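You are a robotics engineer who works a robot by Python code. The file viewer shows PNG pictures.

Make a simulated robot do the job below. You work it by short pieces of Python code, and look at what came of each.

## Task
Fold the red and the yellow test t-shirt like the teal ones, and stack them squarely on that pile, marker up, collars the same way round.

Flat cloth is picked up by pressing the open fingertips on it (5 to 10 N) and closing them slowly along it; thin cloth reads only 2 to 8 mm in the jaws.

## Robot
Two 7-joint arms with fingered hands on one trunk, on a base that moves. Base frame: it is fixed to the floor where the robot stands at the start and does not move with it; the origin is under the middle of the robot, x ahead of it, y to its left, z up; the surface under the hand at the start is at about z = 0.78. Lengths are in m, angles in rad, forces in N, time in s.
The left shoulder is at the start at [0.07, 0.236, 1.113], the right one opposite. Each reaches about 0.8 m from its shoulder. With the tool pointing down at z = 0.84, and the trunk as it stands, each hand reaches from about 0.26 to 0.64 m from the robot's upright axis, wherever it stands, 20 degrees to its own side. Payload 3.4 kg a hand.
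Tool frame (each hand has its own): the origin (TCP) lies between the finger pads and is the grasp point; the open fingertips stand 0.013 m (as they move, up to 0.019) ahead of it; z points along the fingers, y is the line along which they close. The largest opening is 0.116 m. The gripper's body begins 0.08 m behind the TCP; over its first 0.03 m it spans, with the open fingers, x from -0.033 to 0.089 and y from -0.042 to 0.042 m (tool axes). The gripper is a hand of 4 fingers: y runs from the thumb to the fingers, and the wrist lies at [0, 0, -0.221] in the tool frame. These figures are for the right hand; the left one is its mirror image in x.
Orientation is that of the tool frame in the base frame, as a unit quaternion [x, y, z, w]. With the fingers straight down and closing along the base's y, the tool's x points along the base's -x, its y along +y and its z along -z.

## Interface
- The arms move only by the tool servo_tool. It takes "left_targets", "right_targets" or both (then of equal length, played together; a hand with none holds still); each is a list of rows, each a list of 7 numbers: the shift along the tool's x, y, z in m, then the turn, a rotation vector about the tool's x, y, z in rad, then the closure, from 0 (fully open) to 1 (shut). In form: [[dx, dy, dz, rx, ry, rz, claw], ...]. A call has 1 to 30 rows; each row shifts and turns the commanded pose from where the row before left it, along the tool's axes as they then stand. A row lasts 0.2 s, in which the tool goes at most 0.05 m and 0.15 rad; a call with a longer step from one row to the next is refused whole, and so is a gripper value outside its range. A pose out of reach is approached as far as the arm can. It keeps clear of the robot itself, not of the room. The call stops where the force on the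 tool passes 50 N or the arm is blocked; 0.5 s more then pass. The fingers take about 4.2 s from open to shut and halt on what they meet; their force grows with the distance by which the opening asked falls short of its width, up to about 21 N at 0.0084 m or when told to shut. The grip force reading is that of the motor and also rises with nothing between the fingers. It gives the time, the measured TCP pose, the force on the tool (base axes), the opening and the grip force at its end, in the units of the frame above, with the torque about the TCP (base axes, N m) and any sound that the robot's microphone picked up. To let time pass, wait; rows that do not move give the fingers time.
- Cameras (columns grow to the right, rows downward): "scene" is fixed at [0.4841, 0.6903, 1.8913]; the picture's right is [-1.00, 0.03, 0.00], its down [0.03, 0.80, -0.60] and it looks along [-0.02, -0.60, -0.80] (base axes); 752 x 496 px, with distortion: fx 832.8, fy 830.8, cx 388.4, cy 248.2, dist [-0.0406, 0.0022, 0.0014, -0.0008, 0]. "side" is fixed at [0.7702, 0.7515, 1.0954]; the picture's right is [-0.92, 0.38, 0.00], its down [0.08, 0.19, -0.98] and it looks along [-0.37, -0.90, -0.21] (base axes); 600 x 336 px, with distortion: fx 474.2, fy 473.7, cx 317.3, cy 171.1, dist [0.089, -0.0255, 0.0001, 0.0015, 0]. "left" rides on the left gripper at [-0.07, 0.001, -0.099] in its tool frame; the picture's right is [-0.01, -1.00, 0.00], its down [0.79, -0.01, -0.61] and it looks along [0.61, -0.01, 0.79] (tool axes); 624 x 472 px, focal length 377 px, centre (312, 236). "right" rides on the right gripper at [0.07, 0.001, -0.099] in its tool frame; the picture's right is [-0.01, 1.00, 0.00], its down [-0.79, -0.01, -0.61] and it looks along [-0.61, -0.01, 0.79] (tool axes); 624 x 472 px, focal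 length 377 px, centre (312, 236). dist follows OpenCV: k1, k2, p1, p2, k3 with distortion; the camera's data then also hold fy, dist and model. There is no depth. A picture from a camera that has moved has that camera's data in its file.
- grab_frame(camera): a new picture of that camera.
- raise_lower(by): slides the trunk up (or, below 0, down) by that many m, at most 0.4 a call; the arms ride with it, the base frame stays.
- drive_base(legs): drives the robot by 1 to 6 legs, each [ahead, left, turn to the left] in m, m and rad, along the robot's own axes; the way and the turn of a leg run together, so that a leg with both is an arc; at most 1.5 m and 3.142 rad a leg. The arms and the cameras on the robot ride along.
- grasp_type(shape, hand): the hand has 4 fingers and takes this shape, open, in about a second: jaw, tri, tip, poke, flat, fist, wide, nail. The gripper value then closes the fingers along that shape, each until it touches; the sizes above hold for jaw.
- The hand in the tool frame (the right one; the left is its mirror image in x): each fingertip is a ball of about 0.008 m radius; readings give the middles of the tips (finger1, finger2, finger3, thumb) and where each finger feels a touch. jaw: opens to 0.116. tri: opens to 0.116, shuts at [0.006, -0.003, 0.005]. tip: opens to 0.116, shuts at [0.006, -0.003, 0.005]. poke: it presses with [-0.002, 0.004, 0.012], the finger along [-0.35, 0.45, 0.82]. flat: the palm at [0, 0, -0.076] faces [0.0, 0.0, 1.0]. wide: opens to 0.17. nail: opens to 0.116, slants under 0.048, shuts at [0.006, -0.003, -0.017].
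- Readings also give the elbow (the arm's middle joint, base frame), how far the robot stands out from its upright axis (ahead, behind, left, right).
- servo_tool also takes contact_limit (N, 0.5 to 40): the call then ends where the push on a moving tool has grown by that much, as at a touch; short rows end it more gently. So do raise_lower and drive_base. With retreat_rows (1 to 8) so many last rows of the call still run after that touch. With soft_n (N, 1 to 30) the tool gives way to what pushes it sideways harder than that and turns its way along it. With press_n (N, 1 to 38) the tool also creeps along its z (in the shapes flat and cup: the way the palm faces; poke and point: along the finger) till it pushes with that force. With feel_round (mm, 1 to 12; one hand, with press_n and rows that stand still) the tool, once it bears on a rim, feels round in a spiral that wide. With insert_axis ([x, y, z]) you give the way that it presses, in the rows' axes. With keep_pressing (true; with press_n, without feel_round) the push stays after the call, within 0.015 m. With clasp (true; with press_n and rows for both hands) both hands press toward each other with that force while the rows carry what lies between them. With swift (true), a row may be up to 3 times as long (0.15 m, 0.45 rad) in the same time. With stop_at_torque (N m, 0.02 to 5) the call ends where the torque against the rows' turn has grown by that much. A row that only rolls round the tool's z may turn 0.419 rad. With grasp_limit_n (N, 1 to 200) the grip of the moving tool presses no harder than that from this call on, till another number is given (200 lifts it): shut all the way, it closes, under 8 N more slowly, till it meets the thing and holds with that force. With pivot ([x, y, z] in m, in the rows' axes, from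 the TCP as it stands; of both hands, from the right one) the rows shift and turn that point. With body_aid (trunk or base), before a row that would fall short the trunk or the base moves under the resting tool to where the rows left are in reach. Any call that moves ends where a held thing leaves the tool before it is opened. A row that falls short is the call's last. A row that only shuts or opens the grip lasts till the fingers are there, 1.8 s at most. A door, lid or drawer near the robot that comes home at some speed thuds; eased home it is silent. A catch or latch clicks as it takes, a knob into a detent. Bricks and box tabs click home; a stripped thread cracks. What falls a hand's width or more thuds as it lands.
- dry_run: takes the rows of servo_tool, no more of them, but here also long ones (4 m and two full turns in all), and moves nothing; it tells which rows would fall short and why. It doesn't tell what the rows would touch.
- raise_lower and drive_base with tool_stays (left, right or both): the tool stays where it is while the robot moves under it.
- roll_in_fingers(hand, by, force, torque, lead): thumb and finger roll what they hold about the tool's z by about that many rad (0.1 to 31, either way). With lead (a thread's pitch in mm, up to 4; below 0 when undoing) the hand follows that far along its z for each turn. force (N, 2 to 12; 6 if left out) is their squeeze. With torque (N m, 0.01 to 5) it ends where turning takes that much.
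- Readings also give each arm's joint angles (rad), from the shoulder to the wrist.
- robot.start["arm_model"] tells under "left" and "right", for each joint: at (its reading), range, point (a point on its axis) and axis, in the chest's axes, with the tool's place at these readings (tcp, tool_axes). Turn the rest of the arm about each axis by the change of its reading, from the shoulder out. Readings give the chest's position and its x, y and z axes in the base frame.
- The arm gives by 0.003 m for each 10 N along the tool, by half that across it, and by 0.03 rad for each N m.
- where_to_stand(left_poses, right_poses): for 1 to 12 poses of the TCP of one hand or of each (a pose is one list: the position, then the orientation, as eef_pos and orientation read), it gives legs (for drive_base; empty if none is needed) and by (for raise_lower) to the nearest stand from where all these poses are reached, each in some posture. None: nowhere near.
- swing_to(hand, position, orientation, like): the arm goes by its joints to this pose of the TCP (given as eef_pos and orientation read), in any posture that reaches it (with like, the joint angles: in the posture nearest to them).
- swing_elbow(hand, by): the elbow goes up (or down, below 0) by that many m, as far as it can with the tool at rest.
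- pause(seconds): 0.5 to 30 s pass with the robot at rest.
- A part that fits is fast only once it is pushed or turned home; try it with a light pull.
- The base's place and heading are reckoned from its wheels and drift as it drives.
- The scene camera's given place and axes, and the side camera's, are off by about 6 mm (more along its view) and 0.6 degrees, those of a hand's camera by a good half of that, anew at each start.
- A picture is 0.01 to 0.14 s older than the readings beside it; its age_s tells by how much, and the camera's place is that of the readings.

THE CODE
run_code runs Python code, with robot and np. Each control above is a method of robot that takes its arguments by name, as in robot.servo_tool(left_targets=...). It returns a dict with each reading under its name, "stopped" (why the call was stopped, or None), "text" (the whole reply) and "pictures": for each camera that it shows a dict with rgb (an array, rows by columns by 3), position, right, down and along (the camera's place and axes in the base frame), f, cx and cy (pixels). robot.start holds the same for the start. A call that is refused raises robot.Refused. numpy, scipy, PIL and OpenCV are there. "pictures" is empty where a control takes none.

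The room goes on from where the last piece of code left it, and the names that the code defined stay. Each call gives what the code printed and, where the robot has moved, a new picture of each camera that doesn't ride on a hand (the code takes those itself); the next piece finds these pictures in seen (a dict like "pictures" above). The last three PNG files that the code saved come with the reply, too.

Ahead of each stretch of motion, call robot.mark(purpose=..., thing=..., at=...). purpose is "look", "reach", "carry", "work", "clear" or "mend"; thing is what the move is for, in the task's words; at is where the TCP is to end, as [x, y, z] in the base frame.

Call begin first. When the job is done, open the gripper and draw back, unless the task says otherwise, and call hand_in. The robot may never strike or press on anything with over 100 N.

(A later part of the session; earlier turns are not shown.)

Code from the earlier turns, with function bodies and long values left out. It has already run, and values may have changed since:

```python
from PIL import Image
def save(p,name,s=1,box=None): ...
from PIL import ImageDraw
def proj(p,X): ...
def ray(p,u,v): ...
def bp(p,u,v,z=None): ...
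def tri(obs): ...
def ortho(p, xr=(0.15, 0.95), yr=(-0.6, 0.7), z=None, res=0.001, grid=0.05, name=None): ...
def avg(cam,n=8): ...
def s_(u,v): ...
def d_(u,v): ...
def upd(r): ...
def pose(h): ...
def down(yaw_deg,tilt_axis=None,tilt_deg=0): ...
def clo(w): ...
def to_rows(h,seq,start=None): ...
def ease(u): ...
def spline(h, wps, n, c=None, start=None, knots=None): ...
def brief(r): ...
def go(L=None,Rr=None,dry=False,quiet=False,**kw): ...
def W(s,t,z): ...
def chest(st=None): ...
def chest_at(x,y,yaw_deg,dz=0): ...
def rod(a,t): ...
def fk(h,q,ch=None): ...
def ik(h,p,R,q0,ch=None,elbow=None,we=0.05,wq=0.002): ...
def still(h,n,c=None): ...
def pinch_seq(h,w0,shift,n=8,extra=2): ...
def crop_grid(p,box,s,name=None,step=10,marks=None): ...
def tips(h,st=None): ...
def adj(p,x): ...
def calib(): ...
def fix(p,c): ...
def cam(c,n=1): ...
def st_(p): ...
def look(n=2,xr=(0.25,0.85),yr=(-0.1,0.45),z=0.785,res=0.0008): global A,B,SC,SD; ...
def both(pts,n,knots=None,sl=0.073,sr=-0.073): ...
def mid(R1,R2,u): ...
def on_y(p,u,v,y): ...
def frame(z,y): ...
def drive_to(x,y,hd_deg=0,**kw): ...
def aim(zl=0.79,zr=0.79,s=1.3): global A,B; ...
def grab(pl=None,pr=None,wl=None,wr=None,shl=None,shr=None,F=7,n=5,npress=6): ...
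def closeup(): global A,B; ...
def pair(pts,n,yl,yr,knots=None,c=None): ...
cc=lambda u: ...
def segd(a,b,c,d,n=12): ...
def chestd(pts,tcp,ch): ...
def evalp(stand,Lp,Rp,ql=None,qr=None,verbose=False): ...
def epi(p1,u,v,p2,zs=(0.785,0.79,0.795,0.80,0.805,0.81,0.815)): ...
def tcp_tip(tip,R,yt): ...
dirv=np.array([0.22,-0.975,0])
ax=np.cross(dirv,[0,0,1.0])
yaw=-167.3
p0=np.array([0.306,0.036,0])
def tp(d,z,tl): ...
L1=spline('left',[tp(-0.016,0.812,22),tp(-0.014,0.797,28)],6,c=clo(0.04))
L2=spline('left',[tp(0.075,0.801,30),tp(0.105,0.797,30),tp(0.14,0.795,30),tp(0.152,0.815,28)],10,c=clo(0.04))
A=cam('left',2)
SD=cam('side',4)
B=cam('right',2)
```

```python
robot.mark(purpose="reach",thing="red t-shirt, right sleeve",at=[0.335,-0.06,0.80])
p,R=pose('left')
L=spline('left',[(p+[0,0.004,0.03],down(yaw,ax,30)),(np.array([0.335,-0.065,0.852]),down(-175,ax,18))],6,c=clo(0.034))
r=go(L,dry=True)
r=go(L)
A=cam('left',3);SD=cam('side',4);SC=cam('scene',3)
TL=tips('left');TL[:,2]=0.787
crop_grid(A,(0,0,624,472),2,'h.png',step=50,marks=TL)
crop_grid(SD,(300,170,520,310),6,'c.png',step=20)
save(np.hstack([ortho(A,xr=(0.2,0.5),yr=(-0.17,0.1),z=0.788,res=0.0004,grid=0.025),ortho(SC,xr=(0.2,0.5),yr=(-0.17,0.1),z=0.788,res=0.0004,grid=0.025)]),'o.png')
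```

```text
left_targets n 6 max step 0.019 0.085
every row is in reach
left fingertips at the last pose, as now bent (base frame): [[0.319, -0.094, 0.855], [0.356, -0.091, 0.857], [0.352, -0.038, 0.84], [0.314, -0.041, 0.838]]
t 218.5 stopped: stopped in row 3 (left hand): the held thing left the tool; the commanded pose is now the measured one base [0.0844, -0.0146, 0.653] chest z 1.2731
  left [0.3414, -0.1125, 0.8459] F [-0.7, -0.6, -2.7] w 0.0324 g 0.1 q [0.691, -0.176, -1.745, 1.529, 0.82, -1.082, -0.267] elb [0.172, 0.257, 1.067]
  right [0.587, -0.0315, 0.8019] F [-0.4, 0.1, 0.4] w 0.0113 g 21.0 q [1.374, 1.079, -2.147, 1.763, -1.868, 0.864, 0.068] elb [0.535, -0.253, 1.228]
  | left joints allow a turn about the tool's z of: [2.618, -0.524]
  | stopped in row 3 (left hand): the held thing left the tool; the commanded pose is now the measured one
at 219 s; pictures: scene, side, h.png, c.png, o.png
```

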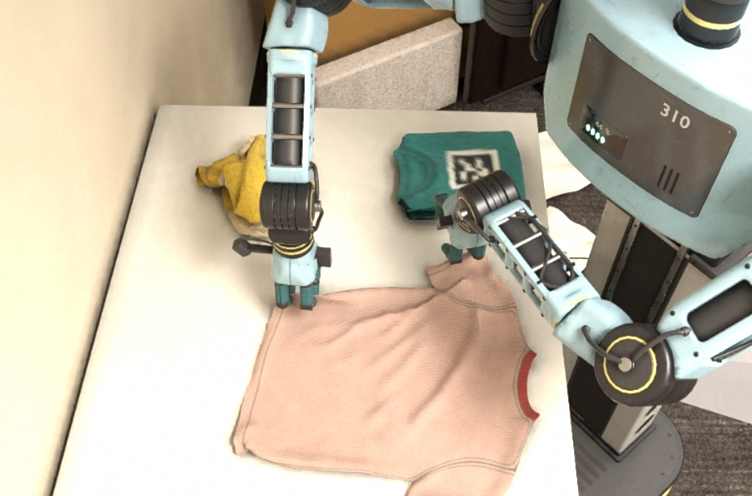

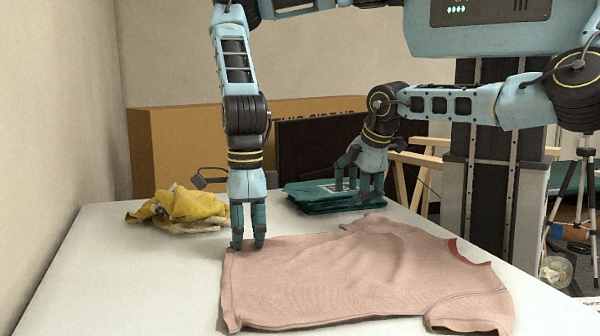

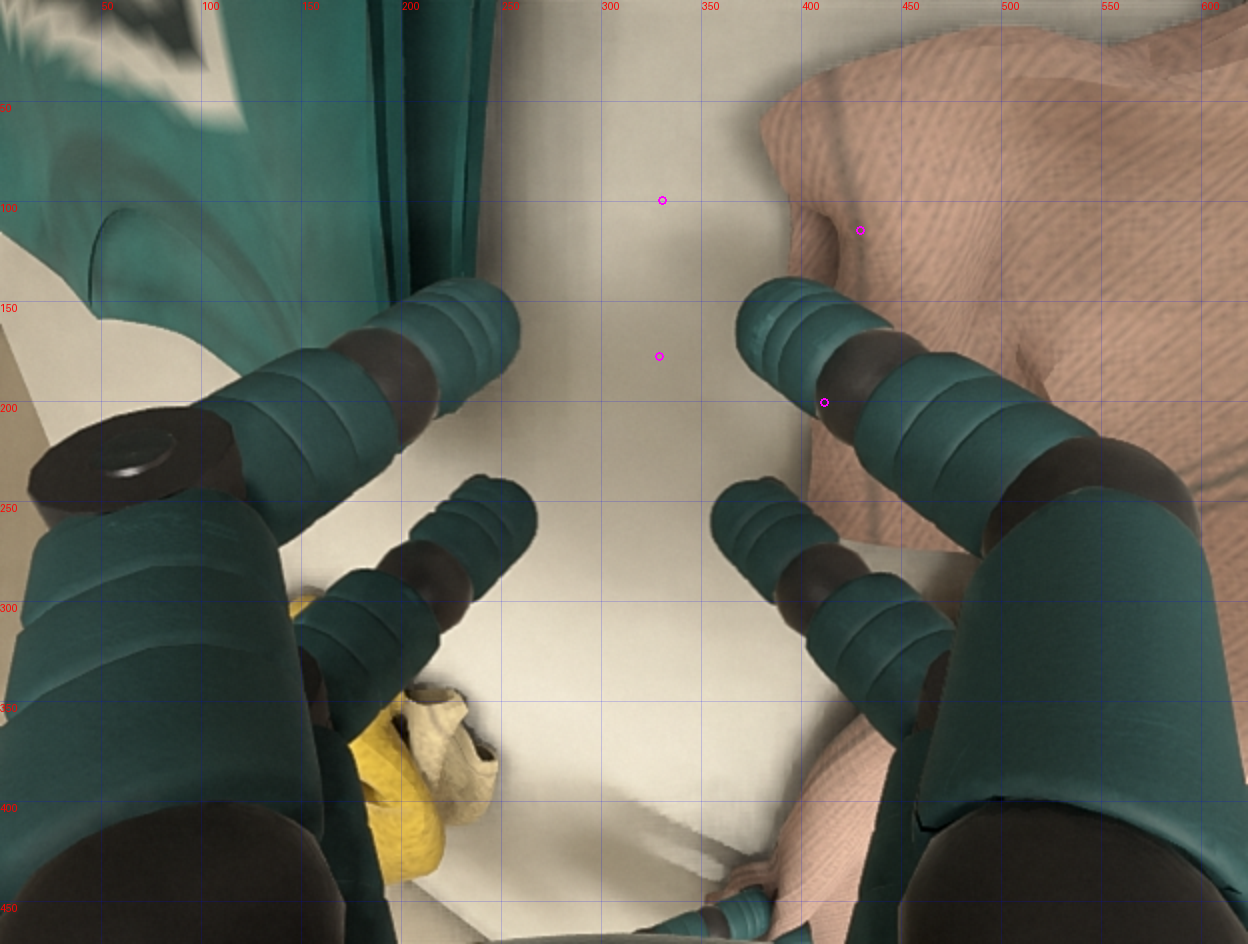

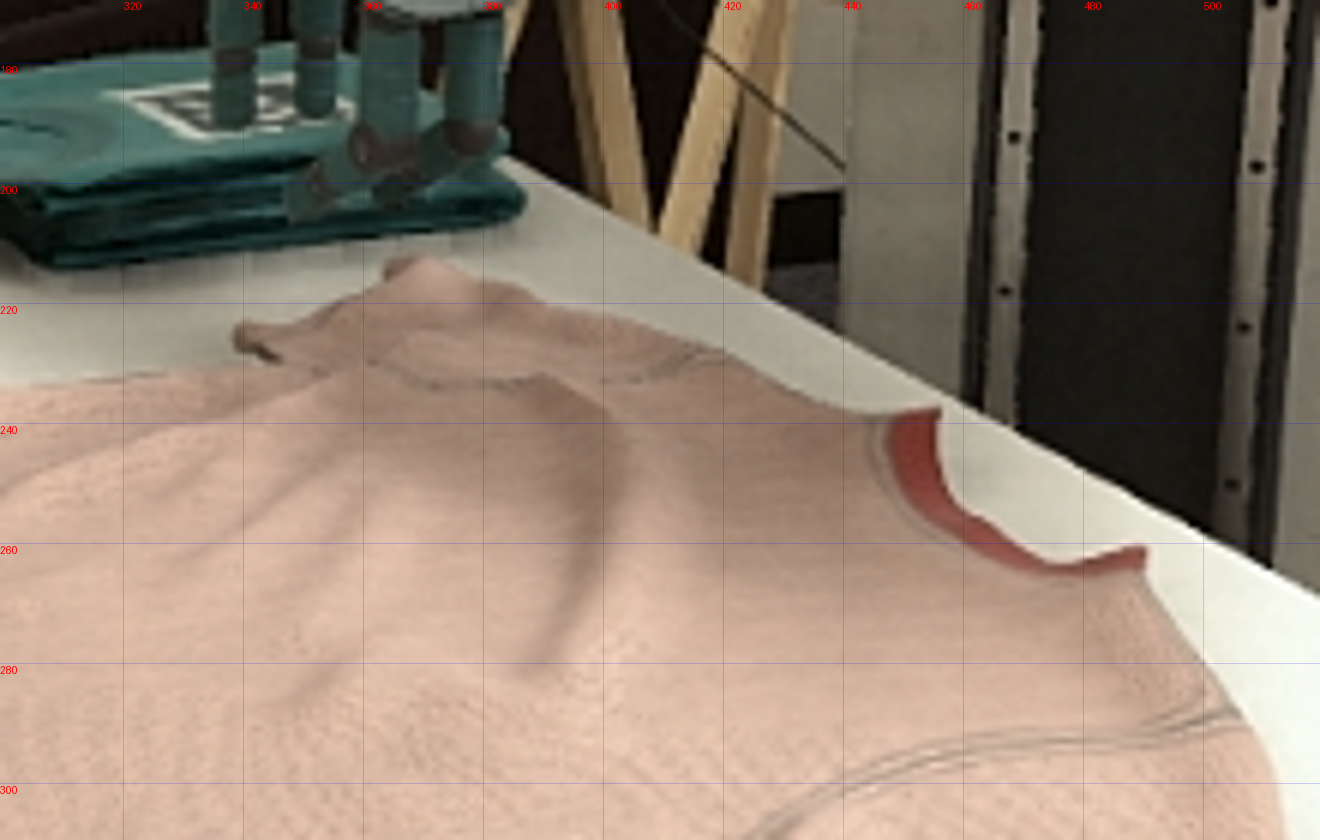

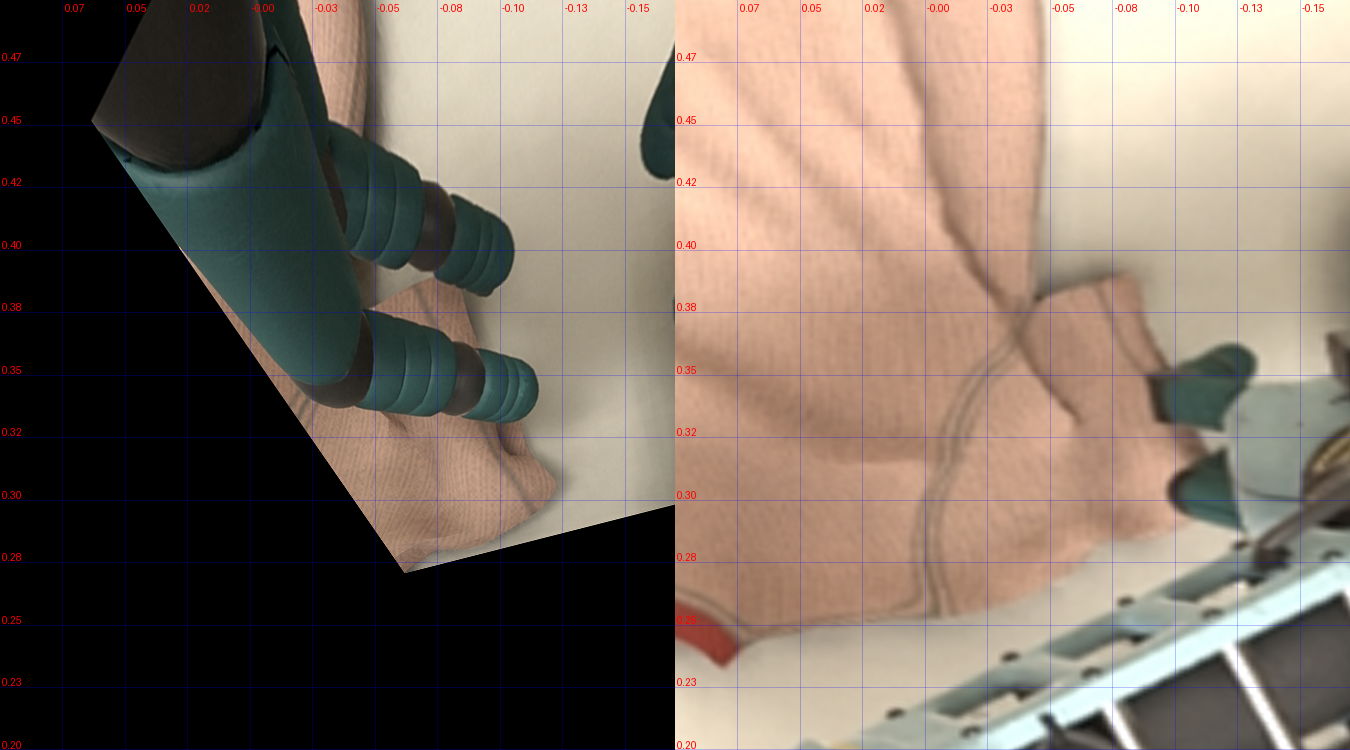

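```python
az=np.radians(-7.5)
et=-np.array([np.cos(az),np.sin(az),0]); es=np.array([-np.sin(az),np.cos(az),0])
O=np.array([0.272,0.130,0])-0.385*et
YL=-187.5;YR=172.5
print(O,st_([0.333,-0.078,0]),st_(pose('right')[0]),[st_([*p,0]) for p in [(0.43,0.27),(0.375,-0.04),(0.675,0.226),(0.62,-0.06)]])
ch=chest(); q=np.array([0.632, -0.19, -1.777, 1.415, 0.799, -0.97, -0.293]); a,Bm,P_,_=fk('left',q,ch); print('limit chestd',chestd(P_,a,ch))
RF_L=[(np.array([0.333,-0.078,0.795]),down(YL+5)),(W(-0.09,0.305,0.89),down(YL,et,10)),(W(0.012,0.30,0.815),down(YL,et,25))]
RF_R=[(W(-0.12,0.045,0.80),down(YR)),(W(-0.09,0.04,0.83),down(YR,et,10)),(W(-0.05,0.04,0.807),down(YR,et,20))]
for stand in [(0.0845,-0.0146,37.4,0.16),(0.085,-0.015,20,0.16),(0.06,-0.045,25,0.16),(0.07,-0.06,28,0.16),(0.075,-0.08,32,0.16),(0.08,-0.05,24,0.16),(0.085,-0.09,37,0.16),(0.07,-0.10,37,0.16)]:
    print(stand,evalp(stand,RF_L,RF_R).round(3))
```

```text
[0.6537 0.0797 0.    ] [-0.1983  0.2974  0.    ] [-0.119   0.0516  0.8019] [array([0.1594, 0.2466, 0.    ]), array([-0.1551,  0.2607,  0.    ]), array([ 0.1478, -0.002 ,  0.    ]), array([-0.143 ,  0.0152,  0.    ])]
limit chestd 0.08185042663088445
(0.0845, -0.0146, 37.4, 0.16) [0.008 0.    0.069 0.273 0.259 1.19  1.748 1.255 1.725]
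(0.085, -0.015, 20, 0.16) [0.    0.    0.089 0.18  0.237 1.374 1.997 0.657 1.418]
(0.06, -0.045, 25, 0.16) [0.    0.001 0.094 0.158 0.235 1.324 1.887 0.286 1.337]
(0.07, -0.06, 28, 0.16) [0.    0.    0.095 0.184 0.243 1.373 1.901 0.553 1.412]
(0.075, -0.08, 32, 0.16) [0.    0.    0.095 0.198 0.249 1.402 1.884 0.657 1.464]
(0.08, -0.05, 24, 0.16) [0.    0.    0.096 0.17  0.241 1.433 1.985 0.5   1.397]
(0.085, -0.09, 37, 0.16) [0.    0.    0.089 0.227 0.255 1.406 1.857 0.885 1.573]
(0.07, -0.1, 37, 0.16) [0.    0.    0.095 0.212 0.251 1.368 1.802 0.701 1.489]
at 219 s; pictures: none, as the robot has not moved
```

```python
def P7(x): return [*map(float,x[0]),*map(float,x[1].as_quat())]
L=spline('left',[(np.array([0.333,-0.078,0.84]),down(YL+8)),(np.array([0.333,-0.078,0.795]),down(YL+8))],10)
r=go(L,dry=True)
r=robot.where_to_stand(left_poses=[P7(x) for x in RF_L],right_poses=[P7(x) for x in RF_R]); print(r['text'])
```

```text
left_targets n 10 max step 0.018 0.103
left hand would fall short: row 4, 5, 6, 7, 8, 9, 10 (row 4: the arm would meet the robot's body; short by 0.004 m and 0.052 rad; no clear posture reaches the last pose from here; it does with the base -0.071 m ahead and -0.071 to the left; it does with the tool turned by [-0.367, -0.367, 0.0] rad about the base axes; with body_aid the robot looks for a place from which the rows are in reach)
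left fingertips at the last pose, as now bent (base frame): [[0.314, -0.103, 0.791], [0.352, -0.102, 0.791], [0.352, -0.054, 0.791], [0.314, -0.055, 0.79]]
legs: [[0.0, -0.075, 0.0]]
by: 0.0
at 219 s; pictures: scene, side
```

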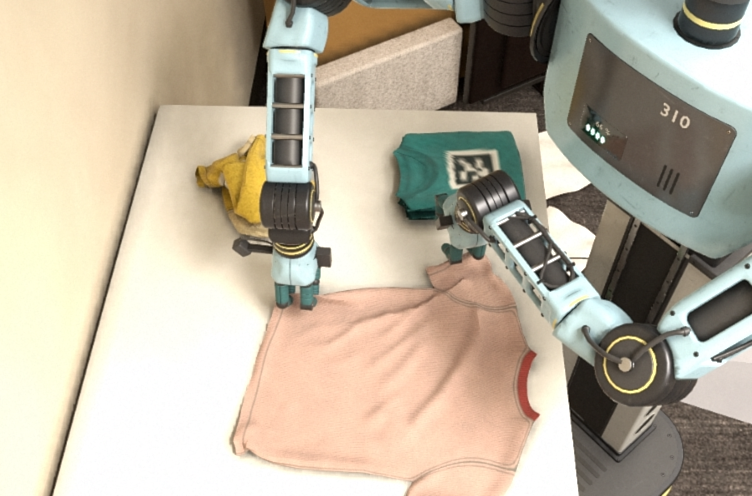

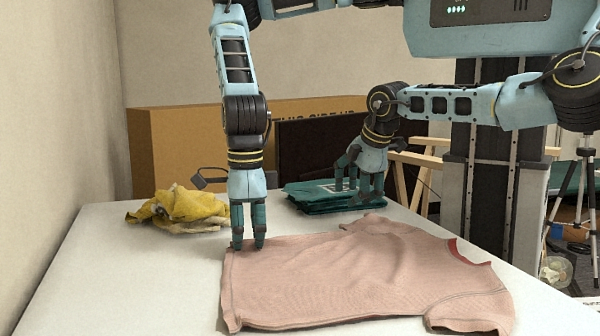

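```python
r=drive_to(0.10,-0.095,35,tool_stays='both')
L=spline('left',[(np.array([0.333,-0.078,0.832]),down(YL+8))],8,c=clo(0.03))
L_=L+spline('left',[(np.array([0.333,-0.078,0.795]),down(YL+8))],3,start=L[-1][:2],c=clo(0.03))
r=go(L_,dry=True)
```

```text
t 220.9 stopped: None base [0.0979, -0.0917, 0.61] chest z 1.2732
  left [0.3411, -0.1129, 0.846] F [-0.8, -1.1, -0.8] w 0.0335 g 0.1 q [0.75, 0.136, -1.702, 1.796, 0.848, -1.072, -0.291] elb [0.167, 0.252, 1.07]
  right [0.5864, -0.0321, 0.8025] F [0.2, -0.6, 0.2] w 0.0113 g 20.8 q [1.332, 0.78, -2.056, 1.621, -1.824, 0.934, 0.175] elb [0.556, -0.275, 1.21]
left_targets n 11 max step 0.018 0.101
every row is in reach
left fingertips at the last pose, as now bent (base frame): [[0.315, -0.104, 0.79], [0.353, -0.104, 0.79], [0.352, -0.054, 0.79], [0.314, -0.054, 0.79]]
at 221 s; pictures: scene, side
```

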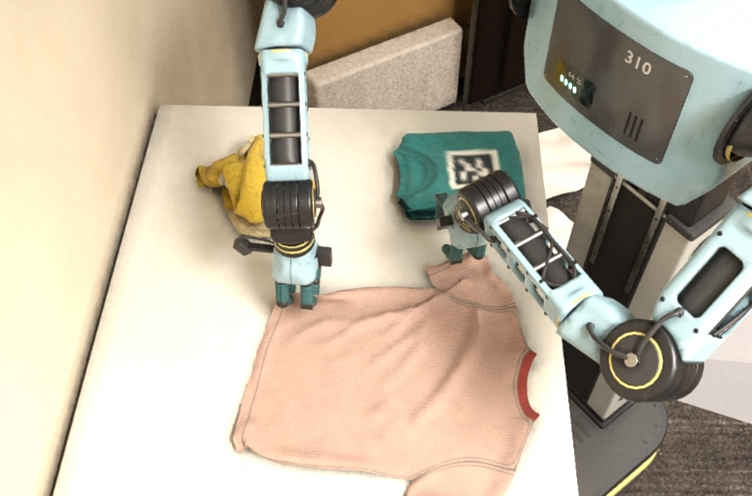

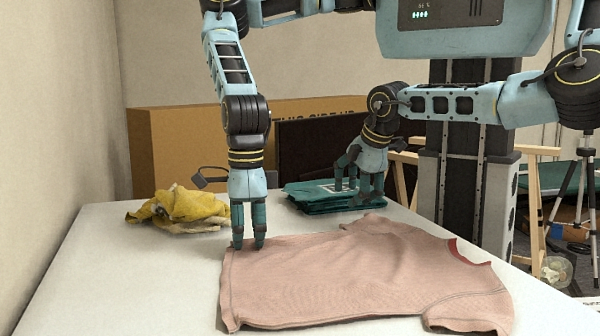

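```python
yS=-177
L=spline('left',[(np.array([0.333,-0.082,0.828]),down(yS,ax,4)),(np.array([0.331,-0.077,0.803]),down(yS))],9,c=clo(0.031))
r=go(L,quiet=True)
r=go(still('left',6),press_n=7,quiet=True); print(r['left_eef_pos'],r['left_force'])
r=go(pinch_seq('left',0.031,[0,0.013,0],n=8),press_n=7)
print(r['left_fingertips'])
closeup()
```

```text
[0.3312, -0.078, 0.7959] [-0.5, -0.6, 2.3]
t 227.0 stopped: None base [0.098, -0.0917, 0.61] chest z 1.2732
  left [0.3316, -0.0659, 0.7927] F [-0.2, -2.9, 6.6] w 0.014 g 21.1 q [0.82, -0.096, -1.868, 1.553, 0.813, -1.408, -0.295] elb [0.2079, 0.205, 1.083]
  right [0.5866, -0.0333, 0.8022] F [0.0, -0.4, 0.3] w 0.0113 g 20.4 q [1.332, 0.78, -2.056, 1.62, -1.824, 0.934, 0.175] elb [0.556, -0.275, 1.21]
  | left joints allow a turn about the tool's z of: [2.967, -3.316]
[[-0.0191, 0.0055, -0.0006], [0.0183, 0.0084, 0.0024], [0.0192, -0.0074, 0.001], [-0.0187, -0.0101, 0.0015]]
at 227 s; pictures: scene, side, h.png
```

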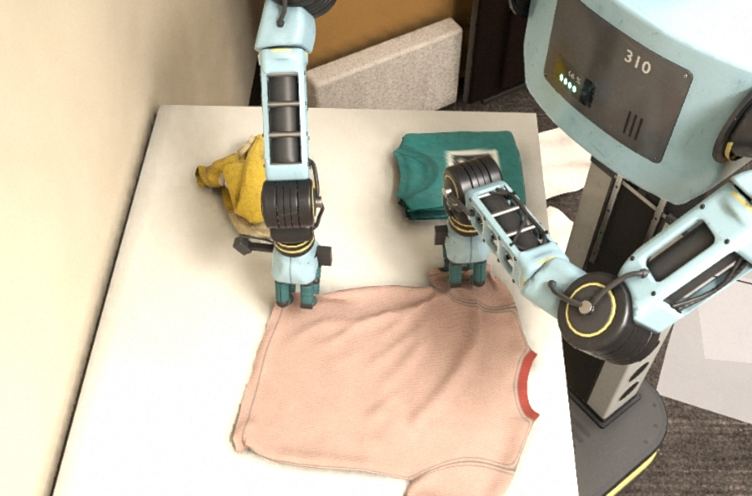

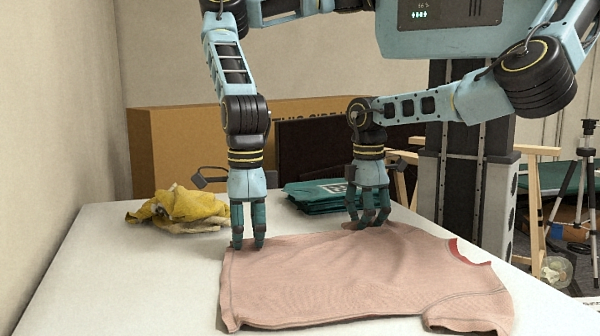

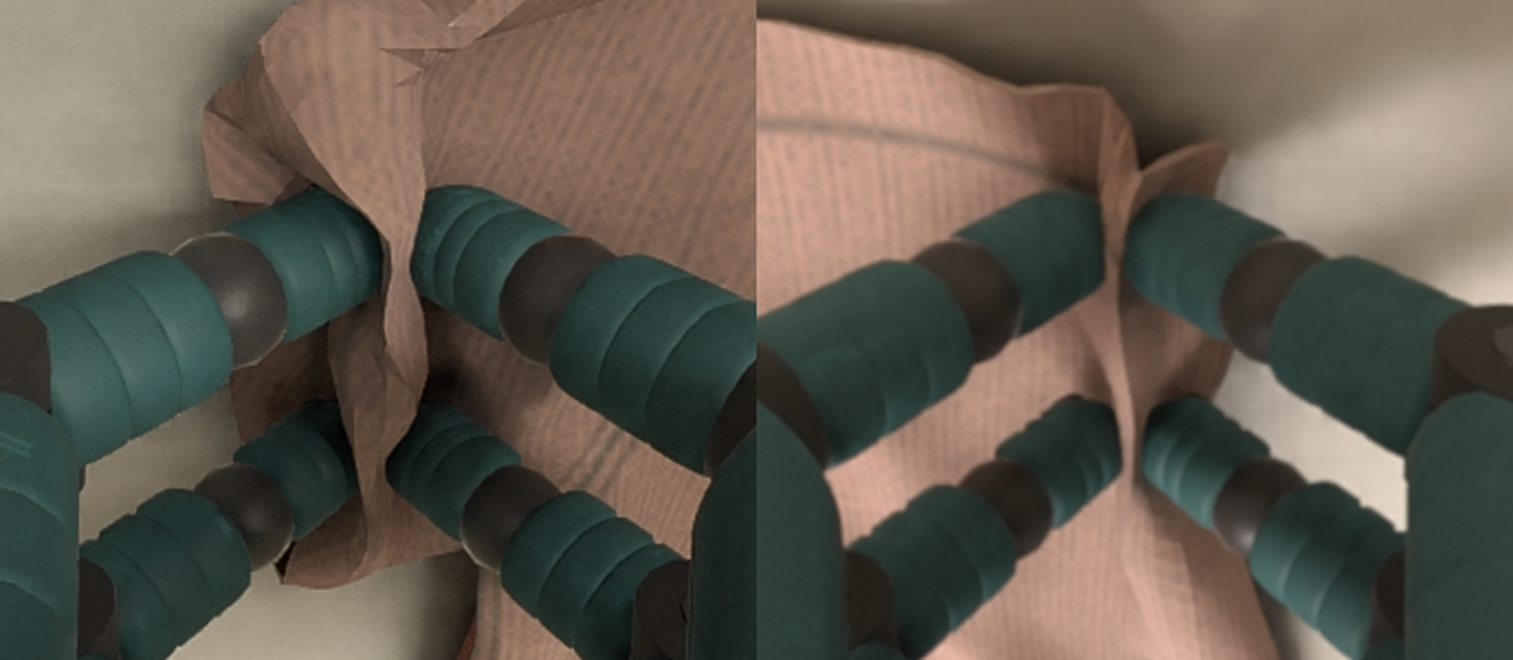

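```python
robot.mark(purpose="work",thing="red t-shirt, fold right side in",at=list(W(-0.005,0.30,0.815)))
kn=[0,0.22,0.5,0.76,1]
L=spline('left',[(W(-0.162,0.30,0.845),down(yS-2,et,3)),(W(-0.098,0.30,0.882),down(-183,et,12)),(W(-0.035,0.298,0.857),down(-187,et,21)),(W(-0.006,0.297,0.818),down(-189,et,27))],16,knots=kn)
Rr=spline('right',[(W(-0.115,0.047,0.812),down(YR,et,2)),(W(-0.095,0.044,0.824),down(YR,et,9)),(W(-0.075,0.043,0.819),down(YR,et,17)),(W(-0.064,0.042,0.808),down(YR,et,22))],16,knots=kn)
r=go(L,Rr,dry=True)
```

```text
left_targets n 16 max step 0.027 0.065
right_targets n 16 max step 0.009 0.053
every row is in reach
left fingertips at the last pose, as now bent (base frame): [[0.339, 0.111, 0.817], [0.376, 0.102, 0.817], [0.379, 0.117, 0.81], [0.342, 0.124, 0.808]]
right fingertips at the last pose, as now bent (base frame): [[0.622, 0.013, 0.809], [0.584, 0.016, 0.809], [0.586, 0.031, 0.803], [0.624, 0.028, 0.803]]
at 227 s; pictures: scene, side
```

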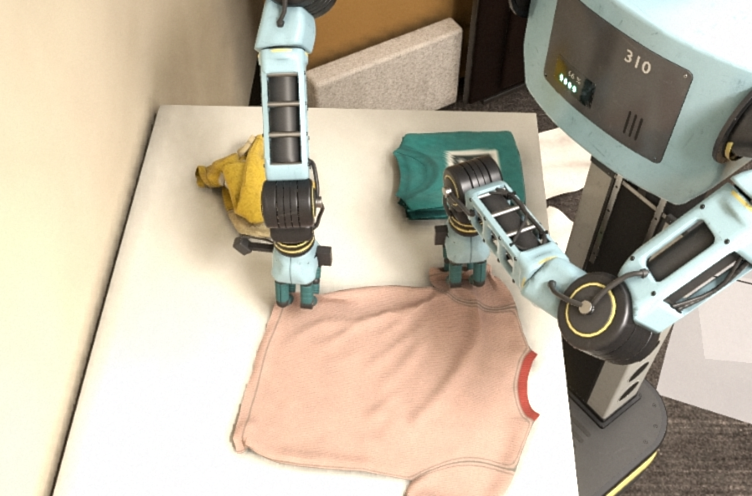

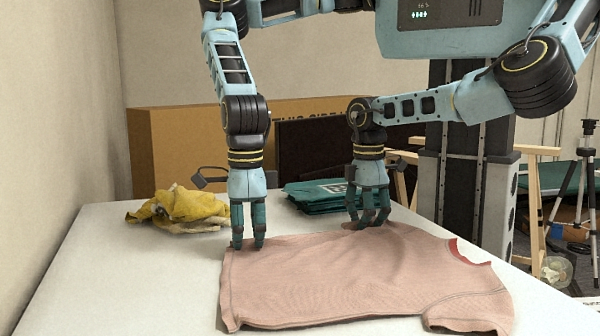

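```python
r=go(L,Rr)
def lines(p,s_list=(-0.0875,0,0.0875),z=0.787,box=None,sc=1.0,t0=-0.02,t1=0.44):
    box=box or (0,0,p['rgb'].shape[1],p['rgb'].shape[0])
    im=Image.fromarray(p['rgb']).crop(box); im=im.resize((int(im.width*sc),int(im.height*sc)),Image.BICUBIC); d=ImageDraw.Draw(im,'RGBA')
    for s in s_list:
        uv=[proj(p,W(s,t,z)) for t in np.linspace(t0,t1,40)]
        pts=[((u-box[0]+.5)*sc,(v-box[1]+.5)*sc) for u,v in uv if u>-2000 and u<3000]
        if len(pts)>1: d.line(pts,fill=(0,0,255,170),width=1)
    return np.array(im)
def chk(n=2):
    global A,B,SC,SD
    A=cam('left',n);B=cam('right',n);SC=cam('scene',n);SD=cam('side',n)
    save(np.hstack([lines(A,sc=1.3),lines(B,sc=1.3)]),'h.png')
    save(np.hstack([lines(SC,box=(200,240,570,496),sc=2.6)[:660],lines(SD,box=(200,150,540,336),sc=3.55)[:660,:1000]]),'o.png')
chk()
```

```text
t 231.2 stopped: None base [0.098, -0.0917, 0.61] chest z 1.2732
  left [0.3583, 0.1141, 0.8148] F [-0.9, -1.4, -0.5] w 0.0137 g 21.1 q [0.876, 0.534, -1.541, 1.616, 1.412, -1.127, -1.339] elb [0.113, 0.344, 1.114]
  right [0.6032, 0.0235, 0.8081] F [-1.8, -1.4, 0.5] w 0.0113 g 21.2 q [1.265, 0.244, -2.005, 0.916, -1.552, 1.374, -0.091] elb [0.523, -0.136, 1.18]
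  | left joints allow a turn about the tool's z of: [1.571, -4.363]
  | right joints allow a turn about the tool's z of: [2.967, -2.793]
at 231 s; pictures: scene, side, h.png, o.png
```

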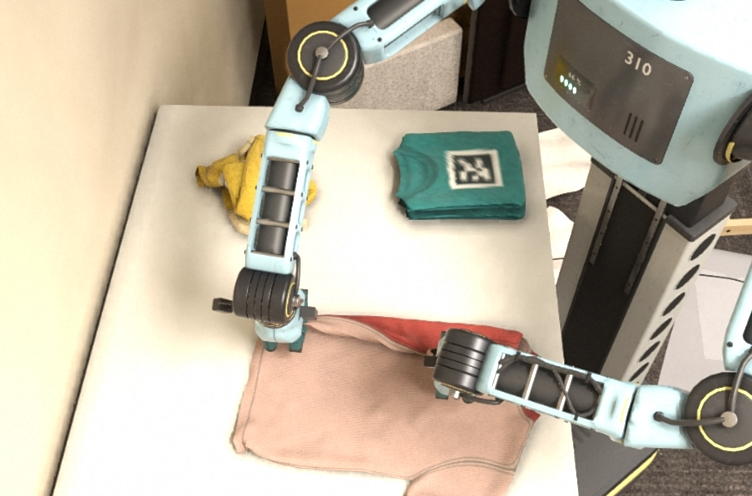

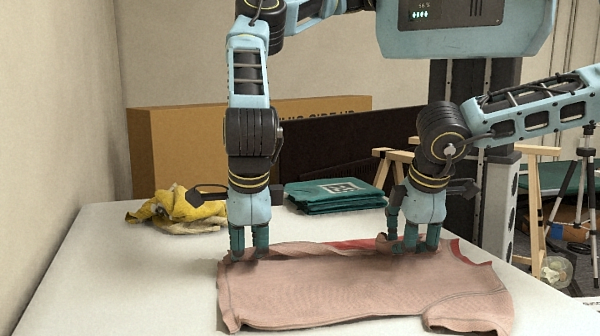

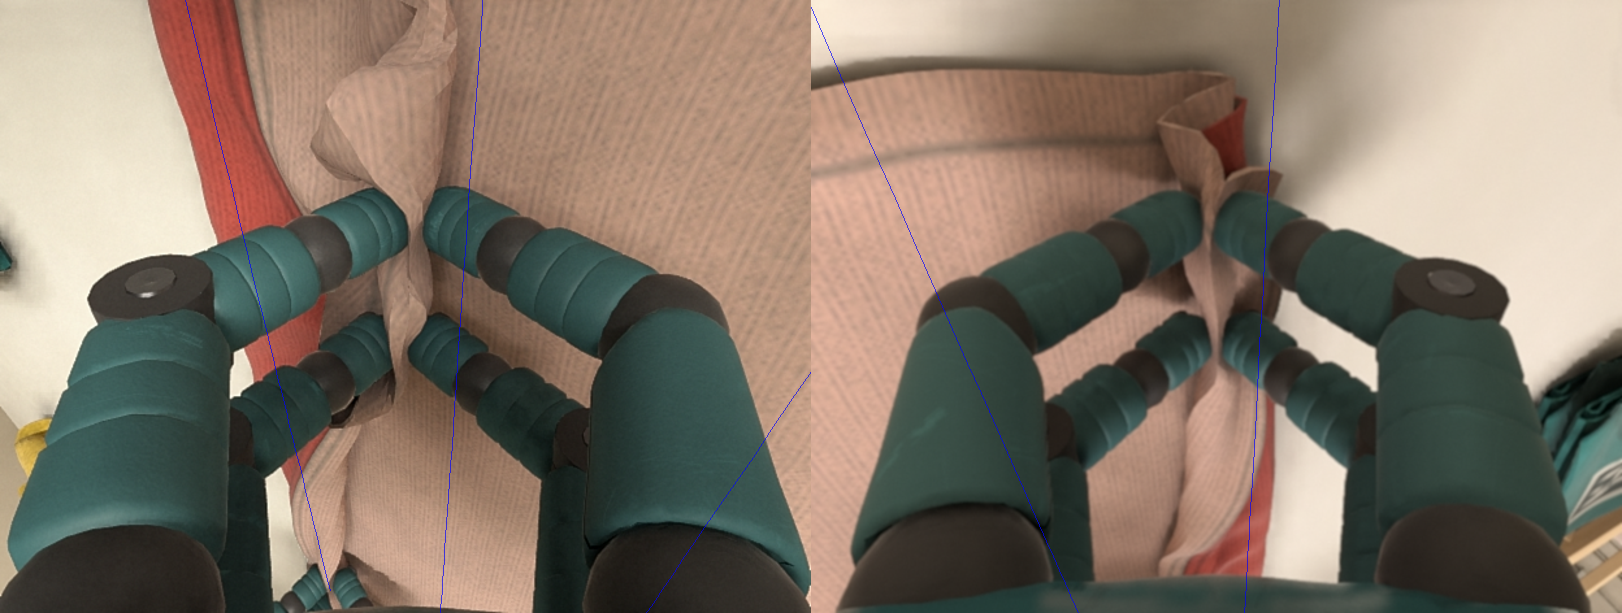

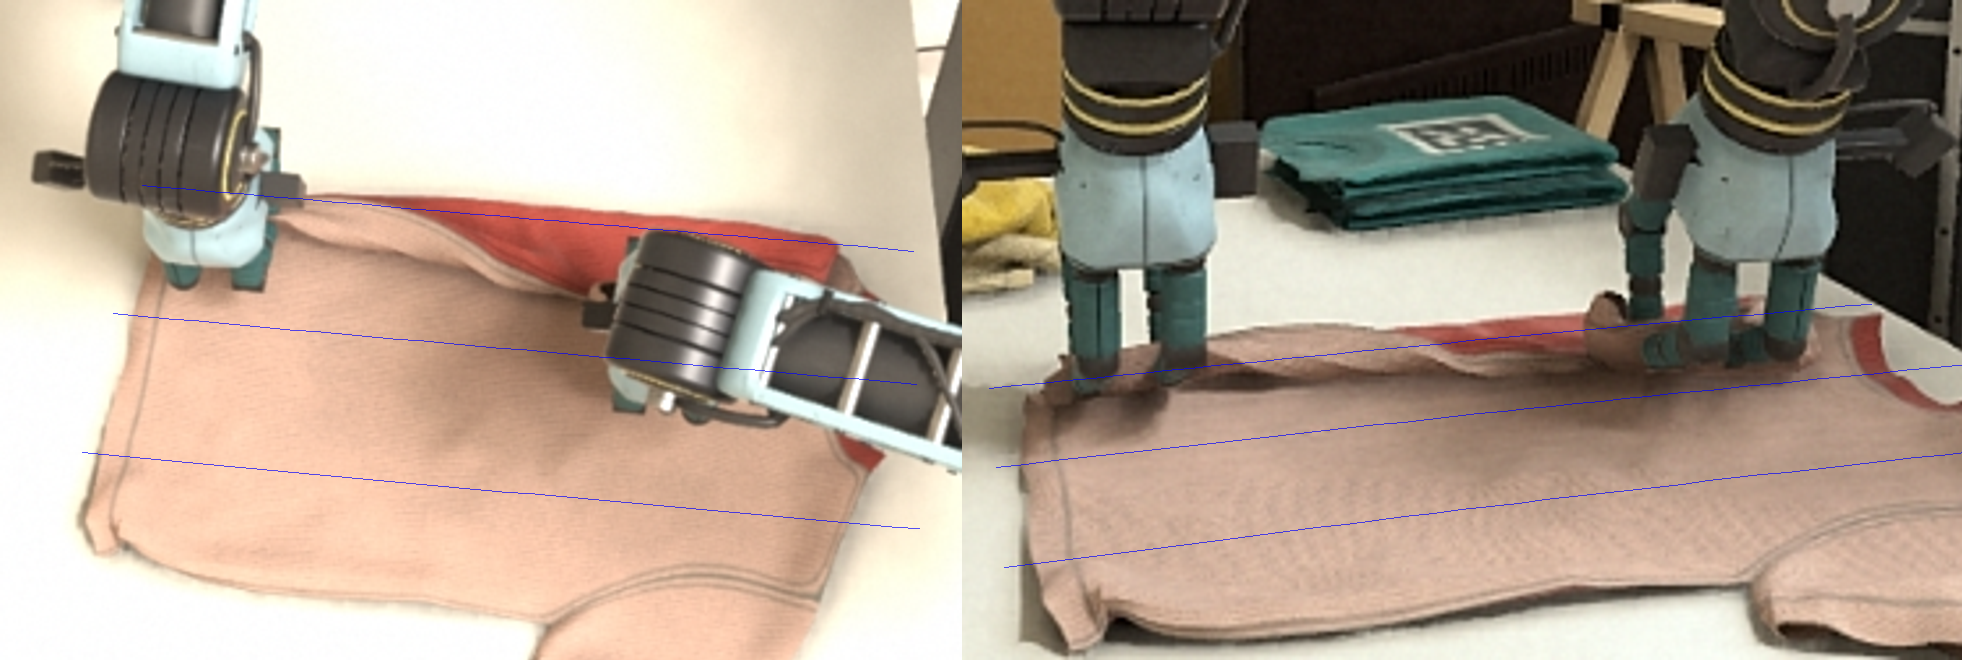

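```python
def sweep(h,yaw,pts,w,sign,n,c0=None,knots=None,start=None):
    # pts: (s,t,z,tilt,width) of the trailing tips; sign=+1: travel toward +s. tilt>0: fingers point along the travel
    wps=[];ws=[]
    for s,t,z,tl,ww in pts:
        R=down(yaw,et,-sign*tl); yw=R.apply([0,1,0])@es*sign
        yt=-(ww/2+0.008)*np.sign(yw)
        wps.append((tcp_tip(W(s,t,z),R,yt),R)); ws.append(ww)
    kn=np.array(knots,float)
    seq=spline(h,wps,n,knots=kn,start=start)
    w0=0.0 if c0 is None else c0
    out=[]
    for i,(p,R,c) in enumerate(seq):
        u=float(np.clip(ease((i+1)/n),0,1)); out.append((p,R,clo(np.interp(u,kn,[w0]+ws))))
    return out
print([st_(t) for t in tips('left')],[st_(t) for t in tips('right')])
L0=spline('left',[(W(0.005,0.297,0.814),down(-189,et,27))],2); R0_=spline('right',[(W(-0.062,0.042,0.806),down(YR,et,22))],2)
kn=[0,0.2,0.42,0.62,0.86,1]
L1=sweep('left',-189,[(-0.008,0.297,0.810,10,0.022),(-0.006,0.297,0.803,-12*-1*1,0.04),(0.025,0.295,0.801,24,0.04),(0.078,0.292,0.799,26,0.04),(0.088,0.292,0.822,24,0.04)],0.04,1,22,knots=kn,start=L0[-1][:2])
```

```text
[array([-0.0096,  0.3167,  0.8163]), array([-0.0135,  0.2793,  0.8167]), array([0.0008, 0.2779, 0.8103]), array([0.0042, 0.3158, 0.8087])] [array([-0.0695,  0.0234,  0.809 ]), array([-0.0713,  0.0621,  0.8081]), array([-0.056 ,  0.0619,  0.8022]), array([-0.0543,  0.0234,  0.8025])]
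at 231 s; pictures: none, as the robot has not moved
```

```python
kn=[0,0.24,0.46,0.64,0.87,1]
L1=sweep('left',-189,[(-0.008,0.297,0.812,-8,0.022),(-0.012,0.297,0.803,12,0.04),(0.022,0.295,0.801,22,0.04),(0.078,0.292,0.799,25,0.04),(0.088,0.292,0.822,22,0.04)],0.04,1,20,knots=kn,start=L0[-1][:2])
R1=sweep('right',YR,[(-0.073,0.042,0.807,-5,0.02),(-0.080,0.042,0.802,12,0.035),(-0.055,0.042,0.800,22,0.035),(-0.012,0.042,0.798,25,0.035),(-0.004,0.042,0.820,22,0.035)],0.035,1,20,knots=kn,start=R0_[-1][:2])
r=go(L0+L1,R0_+R1,dry=True)
for (p,R,c),(q,Q,d) in zip(L1,R1): print(st_(p),round(0.116*(1-c),3),st_(q),round(0.116*(1-d),3))
```

```text
left_targets n 22 max step 0.019 0.122
right_targets n 22 max step 0.014 0.103
every row is in reach
left fingertips at the last pose, as now bent (base frame): [[0.361, 0.226, 0.834], [0.398, 0.219, 0.832], [0.401, 0.232, 0.837], [0.365, 0.241, 0.839]]
right fingertips at the last pose, as now bent (base frame): [[0.633, 0.093, 0.83], [0.595, 0.098, 0.829], [0.597, 0.112, 0.835], [0.635, 0.109, 0.837]]
[0.0057 0.2969 0.8141] 0.002 [-0.061   0.042   0.8065] 0.002
[0.0065 0.2969 0.8141] 0.004 [-0.0599  0.042   0.807 ] 0.004
[0.0074 0.2968 0.8142] 0.007 [-0.0586  0.042   0.8076] 0.006
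[0.0085 0.2967 0.8142] 0.01 [-0.0572  0.042   0.8084] 0.009
[0.0097 0.2966 0.8143] 0.014 [-0.0558  0.042   0.8092] 0.013
[0.0109 0.2965 0.8143] 0.019 [-0.0548  0.042   0.81  ] 0.017
[0.012  0.2965 0.8143] 0.025 [-0.0547  0.042   0.8107] 0.022
[0.0127 0.2964 0.814 ] 0.03 [-0.0553  0.042   0.8113] 0.027
[0.0135 0.2963 0.8138] 0.037 [-0.056   0.042   0.8119] 0.032
[0.0175 0.296  0.814 ] 0.04 [-0.0542  0.042   0.8127] 0.035
[0.0327 0.2951 0.8155] 0.04 [-0.0432  0.042   0.8138] 0.035
[0.0495 0.2941 0.8161] 0.04 [-0.0307  0.042   0.8142] 0.035
[0.0682 0.2929 0.8159] 0.04 [-0.0165  0.042   0.8139] 0.035
[0.0857 0.2919 0.8156] 0.04 [-0.0031  0.042   0.8135] 0.035
[0.0977 0.2914 0.8154] 0.04 [0.0062 0.042  0.8133] 0.035
[0.1037 0.2912 0.8162] 0.04 [0.0109 0.042  0.8141] 0.035
[0.1074 0.2912 0.8211] 0.04 [0.0139 0.042  0.8188] 0.035
[0.1099 0.2912 0.8269] 0.04 [0.0159 0.042  0.8244] 0.035
[0.1113 0.2912 0.8323] 0.04 [0.0171 0.042  0.8296] 0.035
[0.1121 0.2913 0.8371] 0.04 [0.0178 0.042  0.8342] 0.035
at 231 s; pictures: scene, side
```

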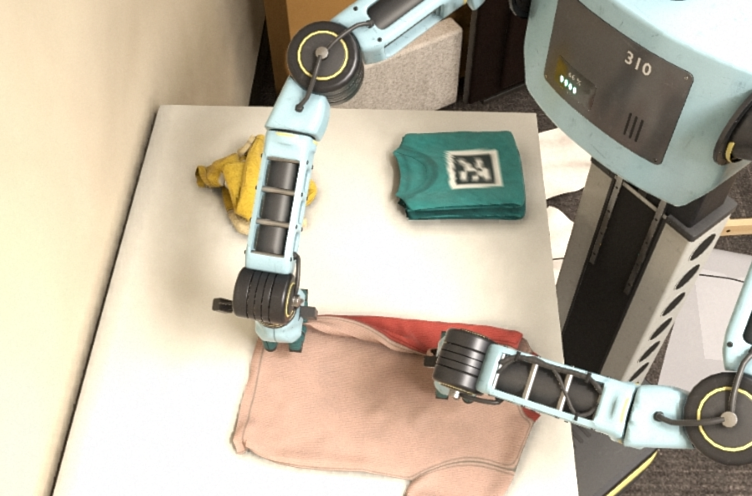

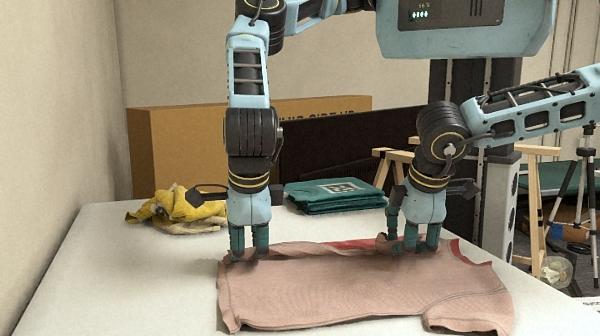

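```python
robot.mark(purpose="work",thing="red t-shirt, smooth the right flap flat",at=list(L1[-1][0]))
r=go(L0+L1,R0_+R1)
chk(3)
```

```text
t 236.2 stopped: None base [0.098, -0.0917, 0.61] chest z 1.2728
  left [0.3809, 0.2278, 0.8367] F [0.3, -0.9, 1.5] w 0.0402 g 0.0 q [1.122, 0.419, -1.82, 1.747, 0.778, -1.503, -0.82] elb [0.162, 0.343, 1.154]
  right [0.6148, 0.102, 0.8345] F [1.2, 1.3, -0.4] w 0.0343 g 0.1 q [1.295, 0.649, -1.922, 1.452, -1.798, 0.651, 0.089] elb [0.555, -0.239, 1.2]
  | left joints allow a turn about the tool's z of: [2.443, -4.887]
  | right joints allow a turn about the tool's z of: [2.967, -2.967]
at 236 s; pictures: scene, side, h.png, o.png
```

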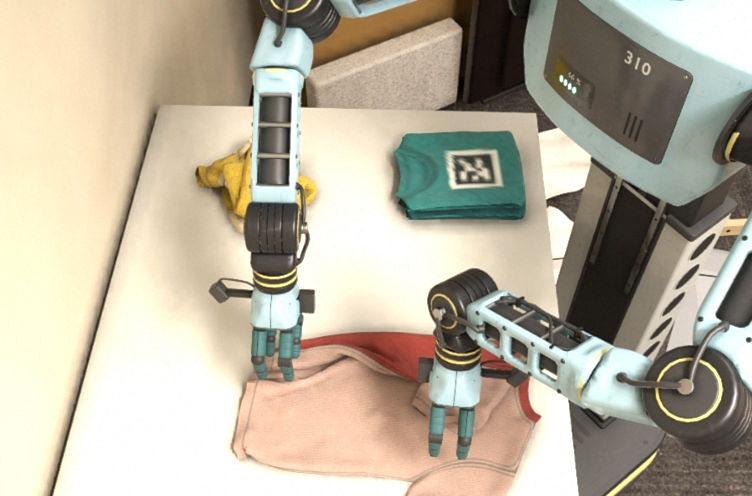

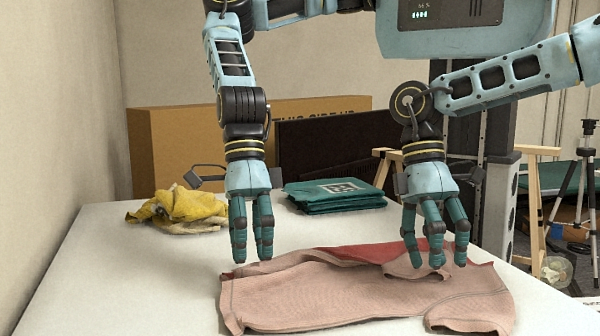

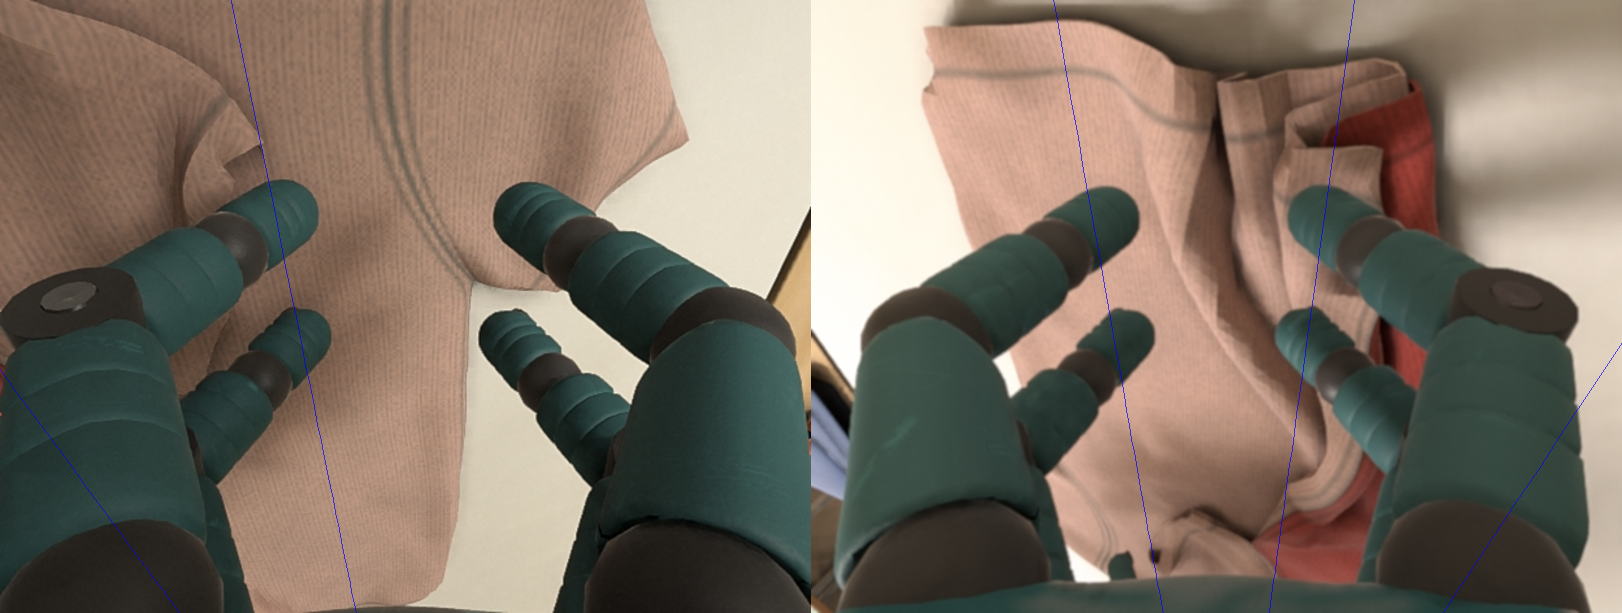

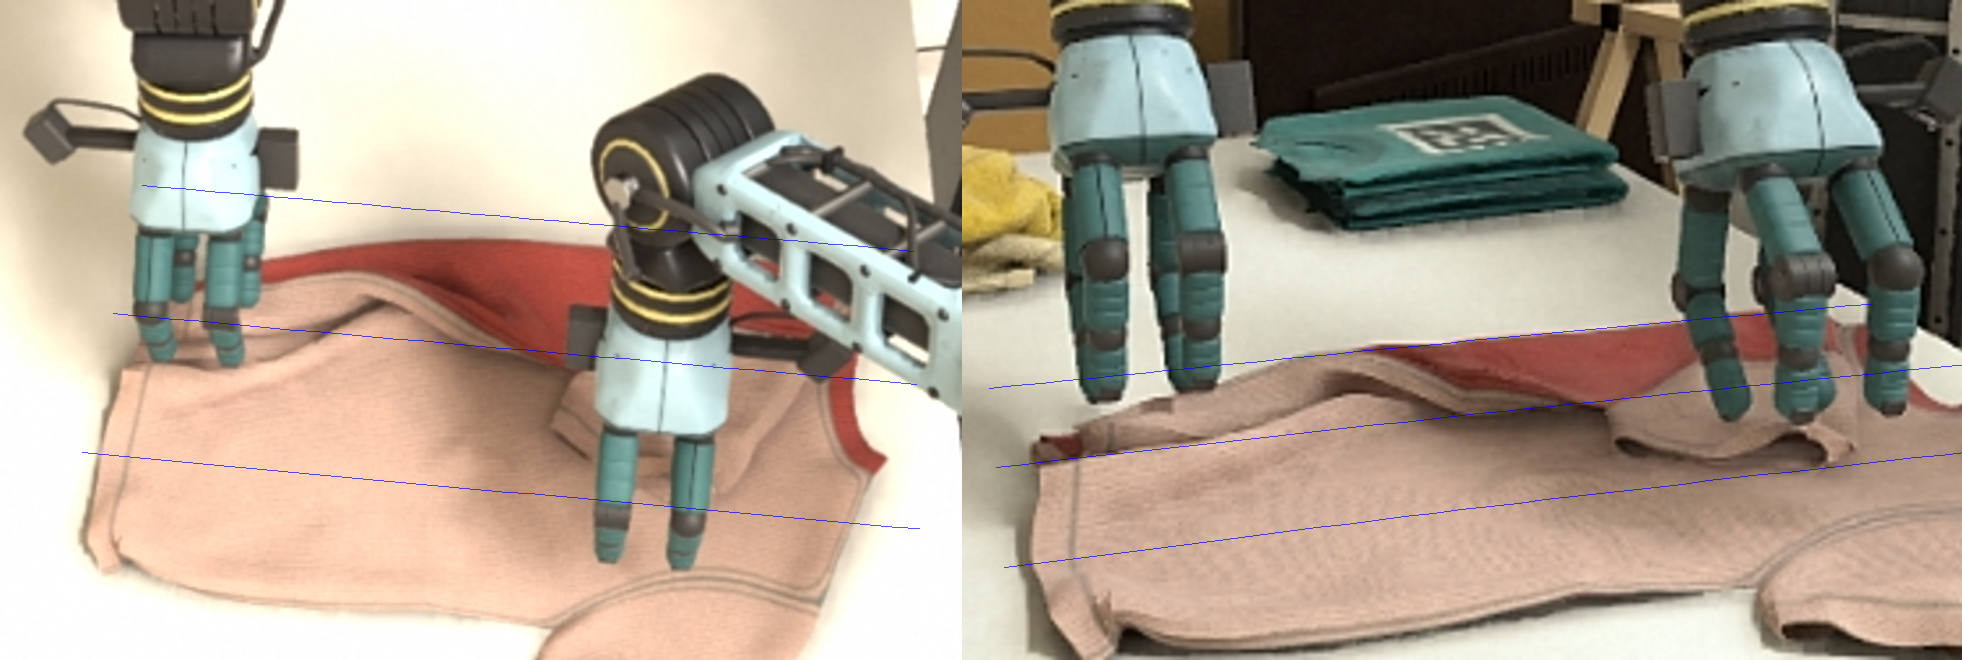

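```python
SD=cam('side',8);SC=cam('scene',6);B=cam('right',3)
crop_grid(B,(240,20,520,300),3.8,'h.png',step=20)
crop_grid(SD,(210,235,340,305),12,'c.png',step=10)
save(np.hstack([ortho(B,xr=(0.4,0.72),yr=(-0.05,0.27),z=0.792,res=0.0004,grid=0.025),ortho(SC,xr=(0.4,0.72),yr=(-0.05,0.27),z=0.792,res=0.0004,grid=0.025)]),'o.png')
```

```text
at 236 s; pictures: h.png, c.png, o.png
```

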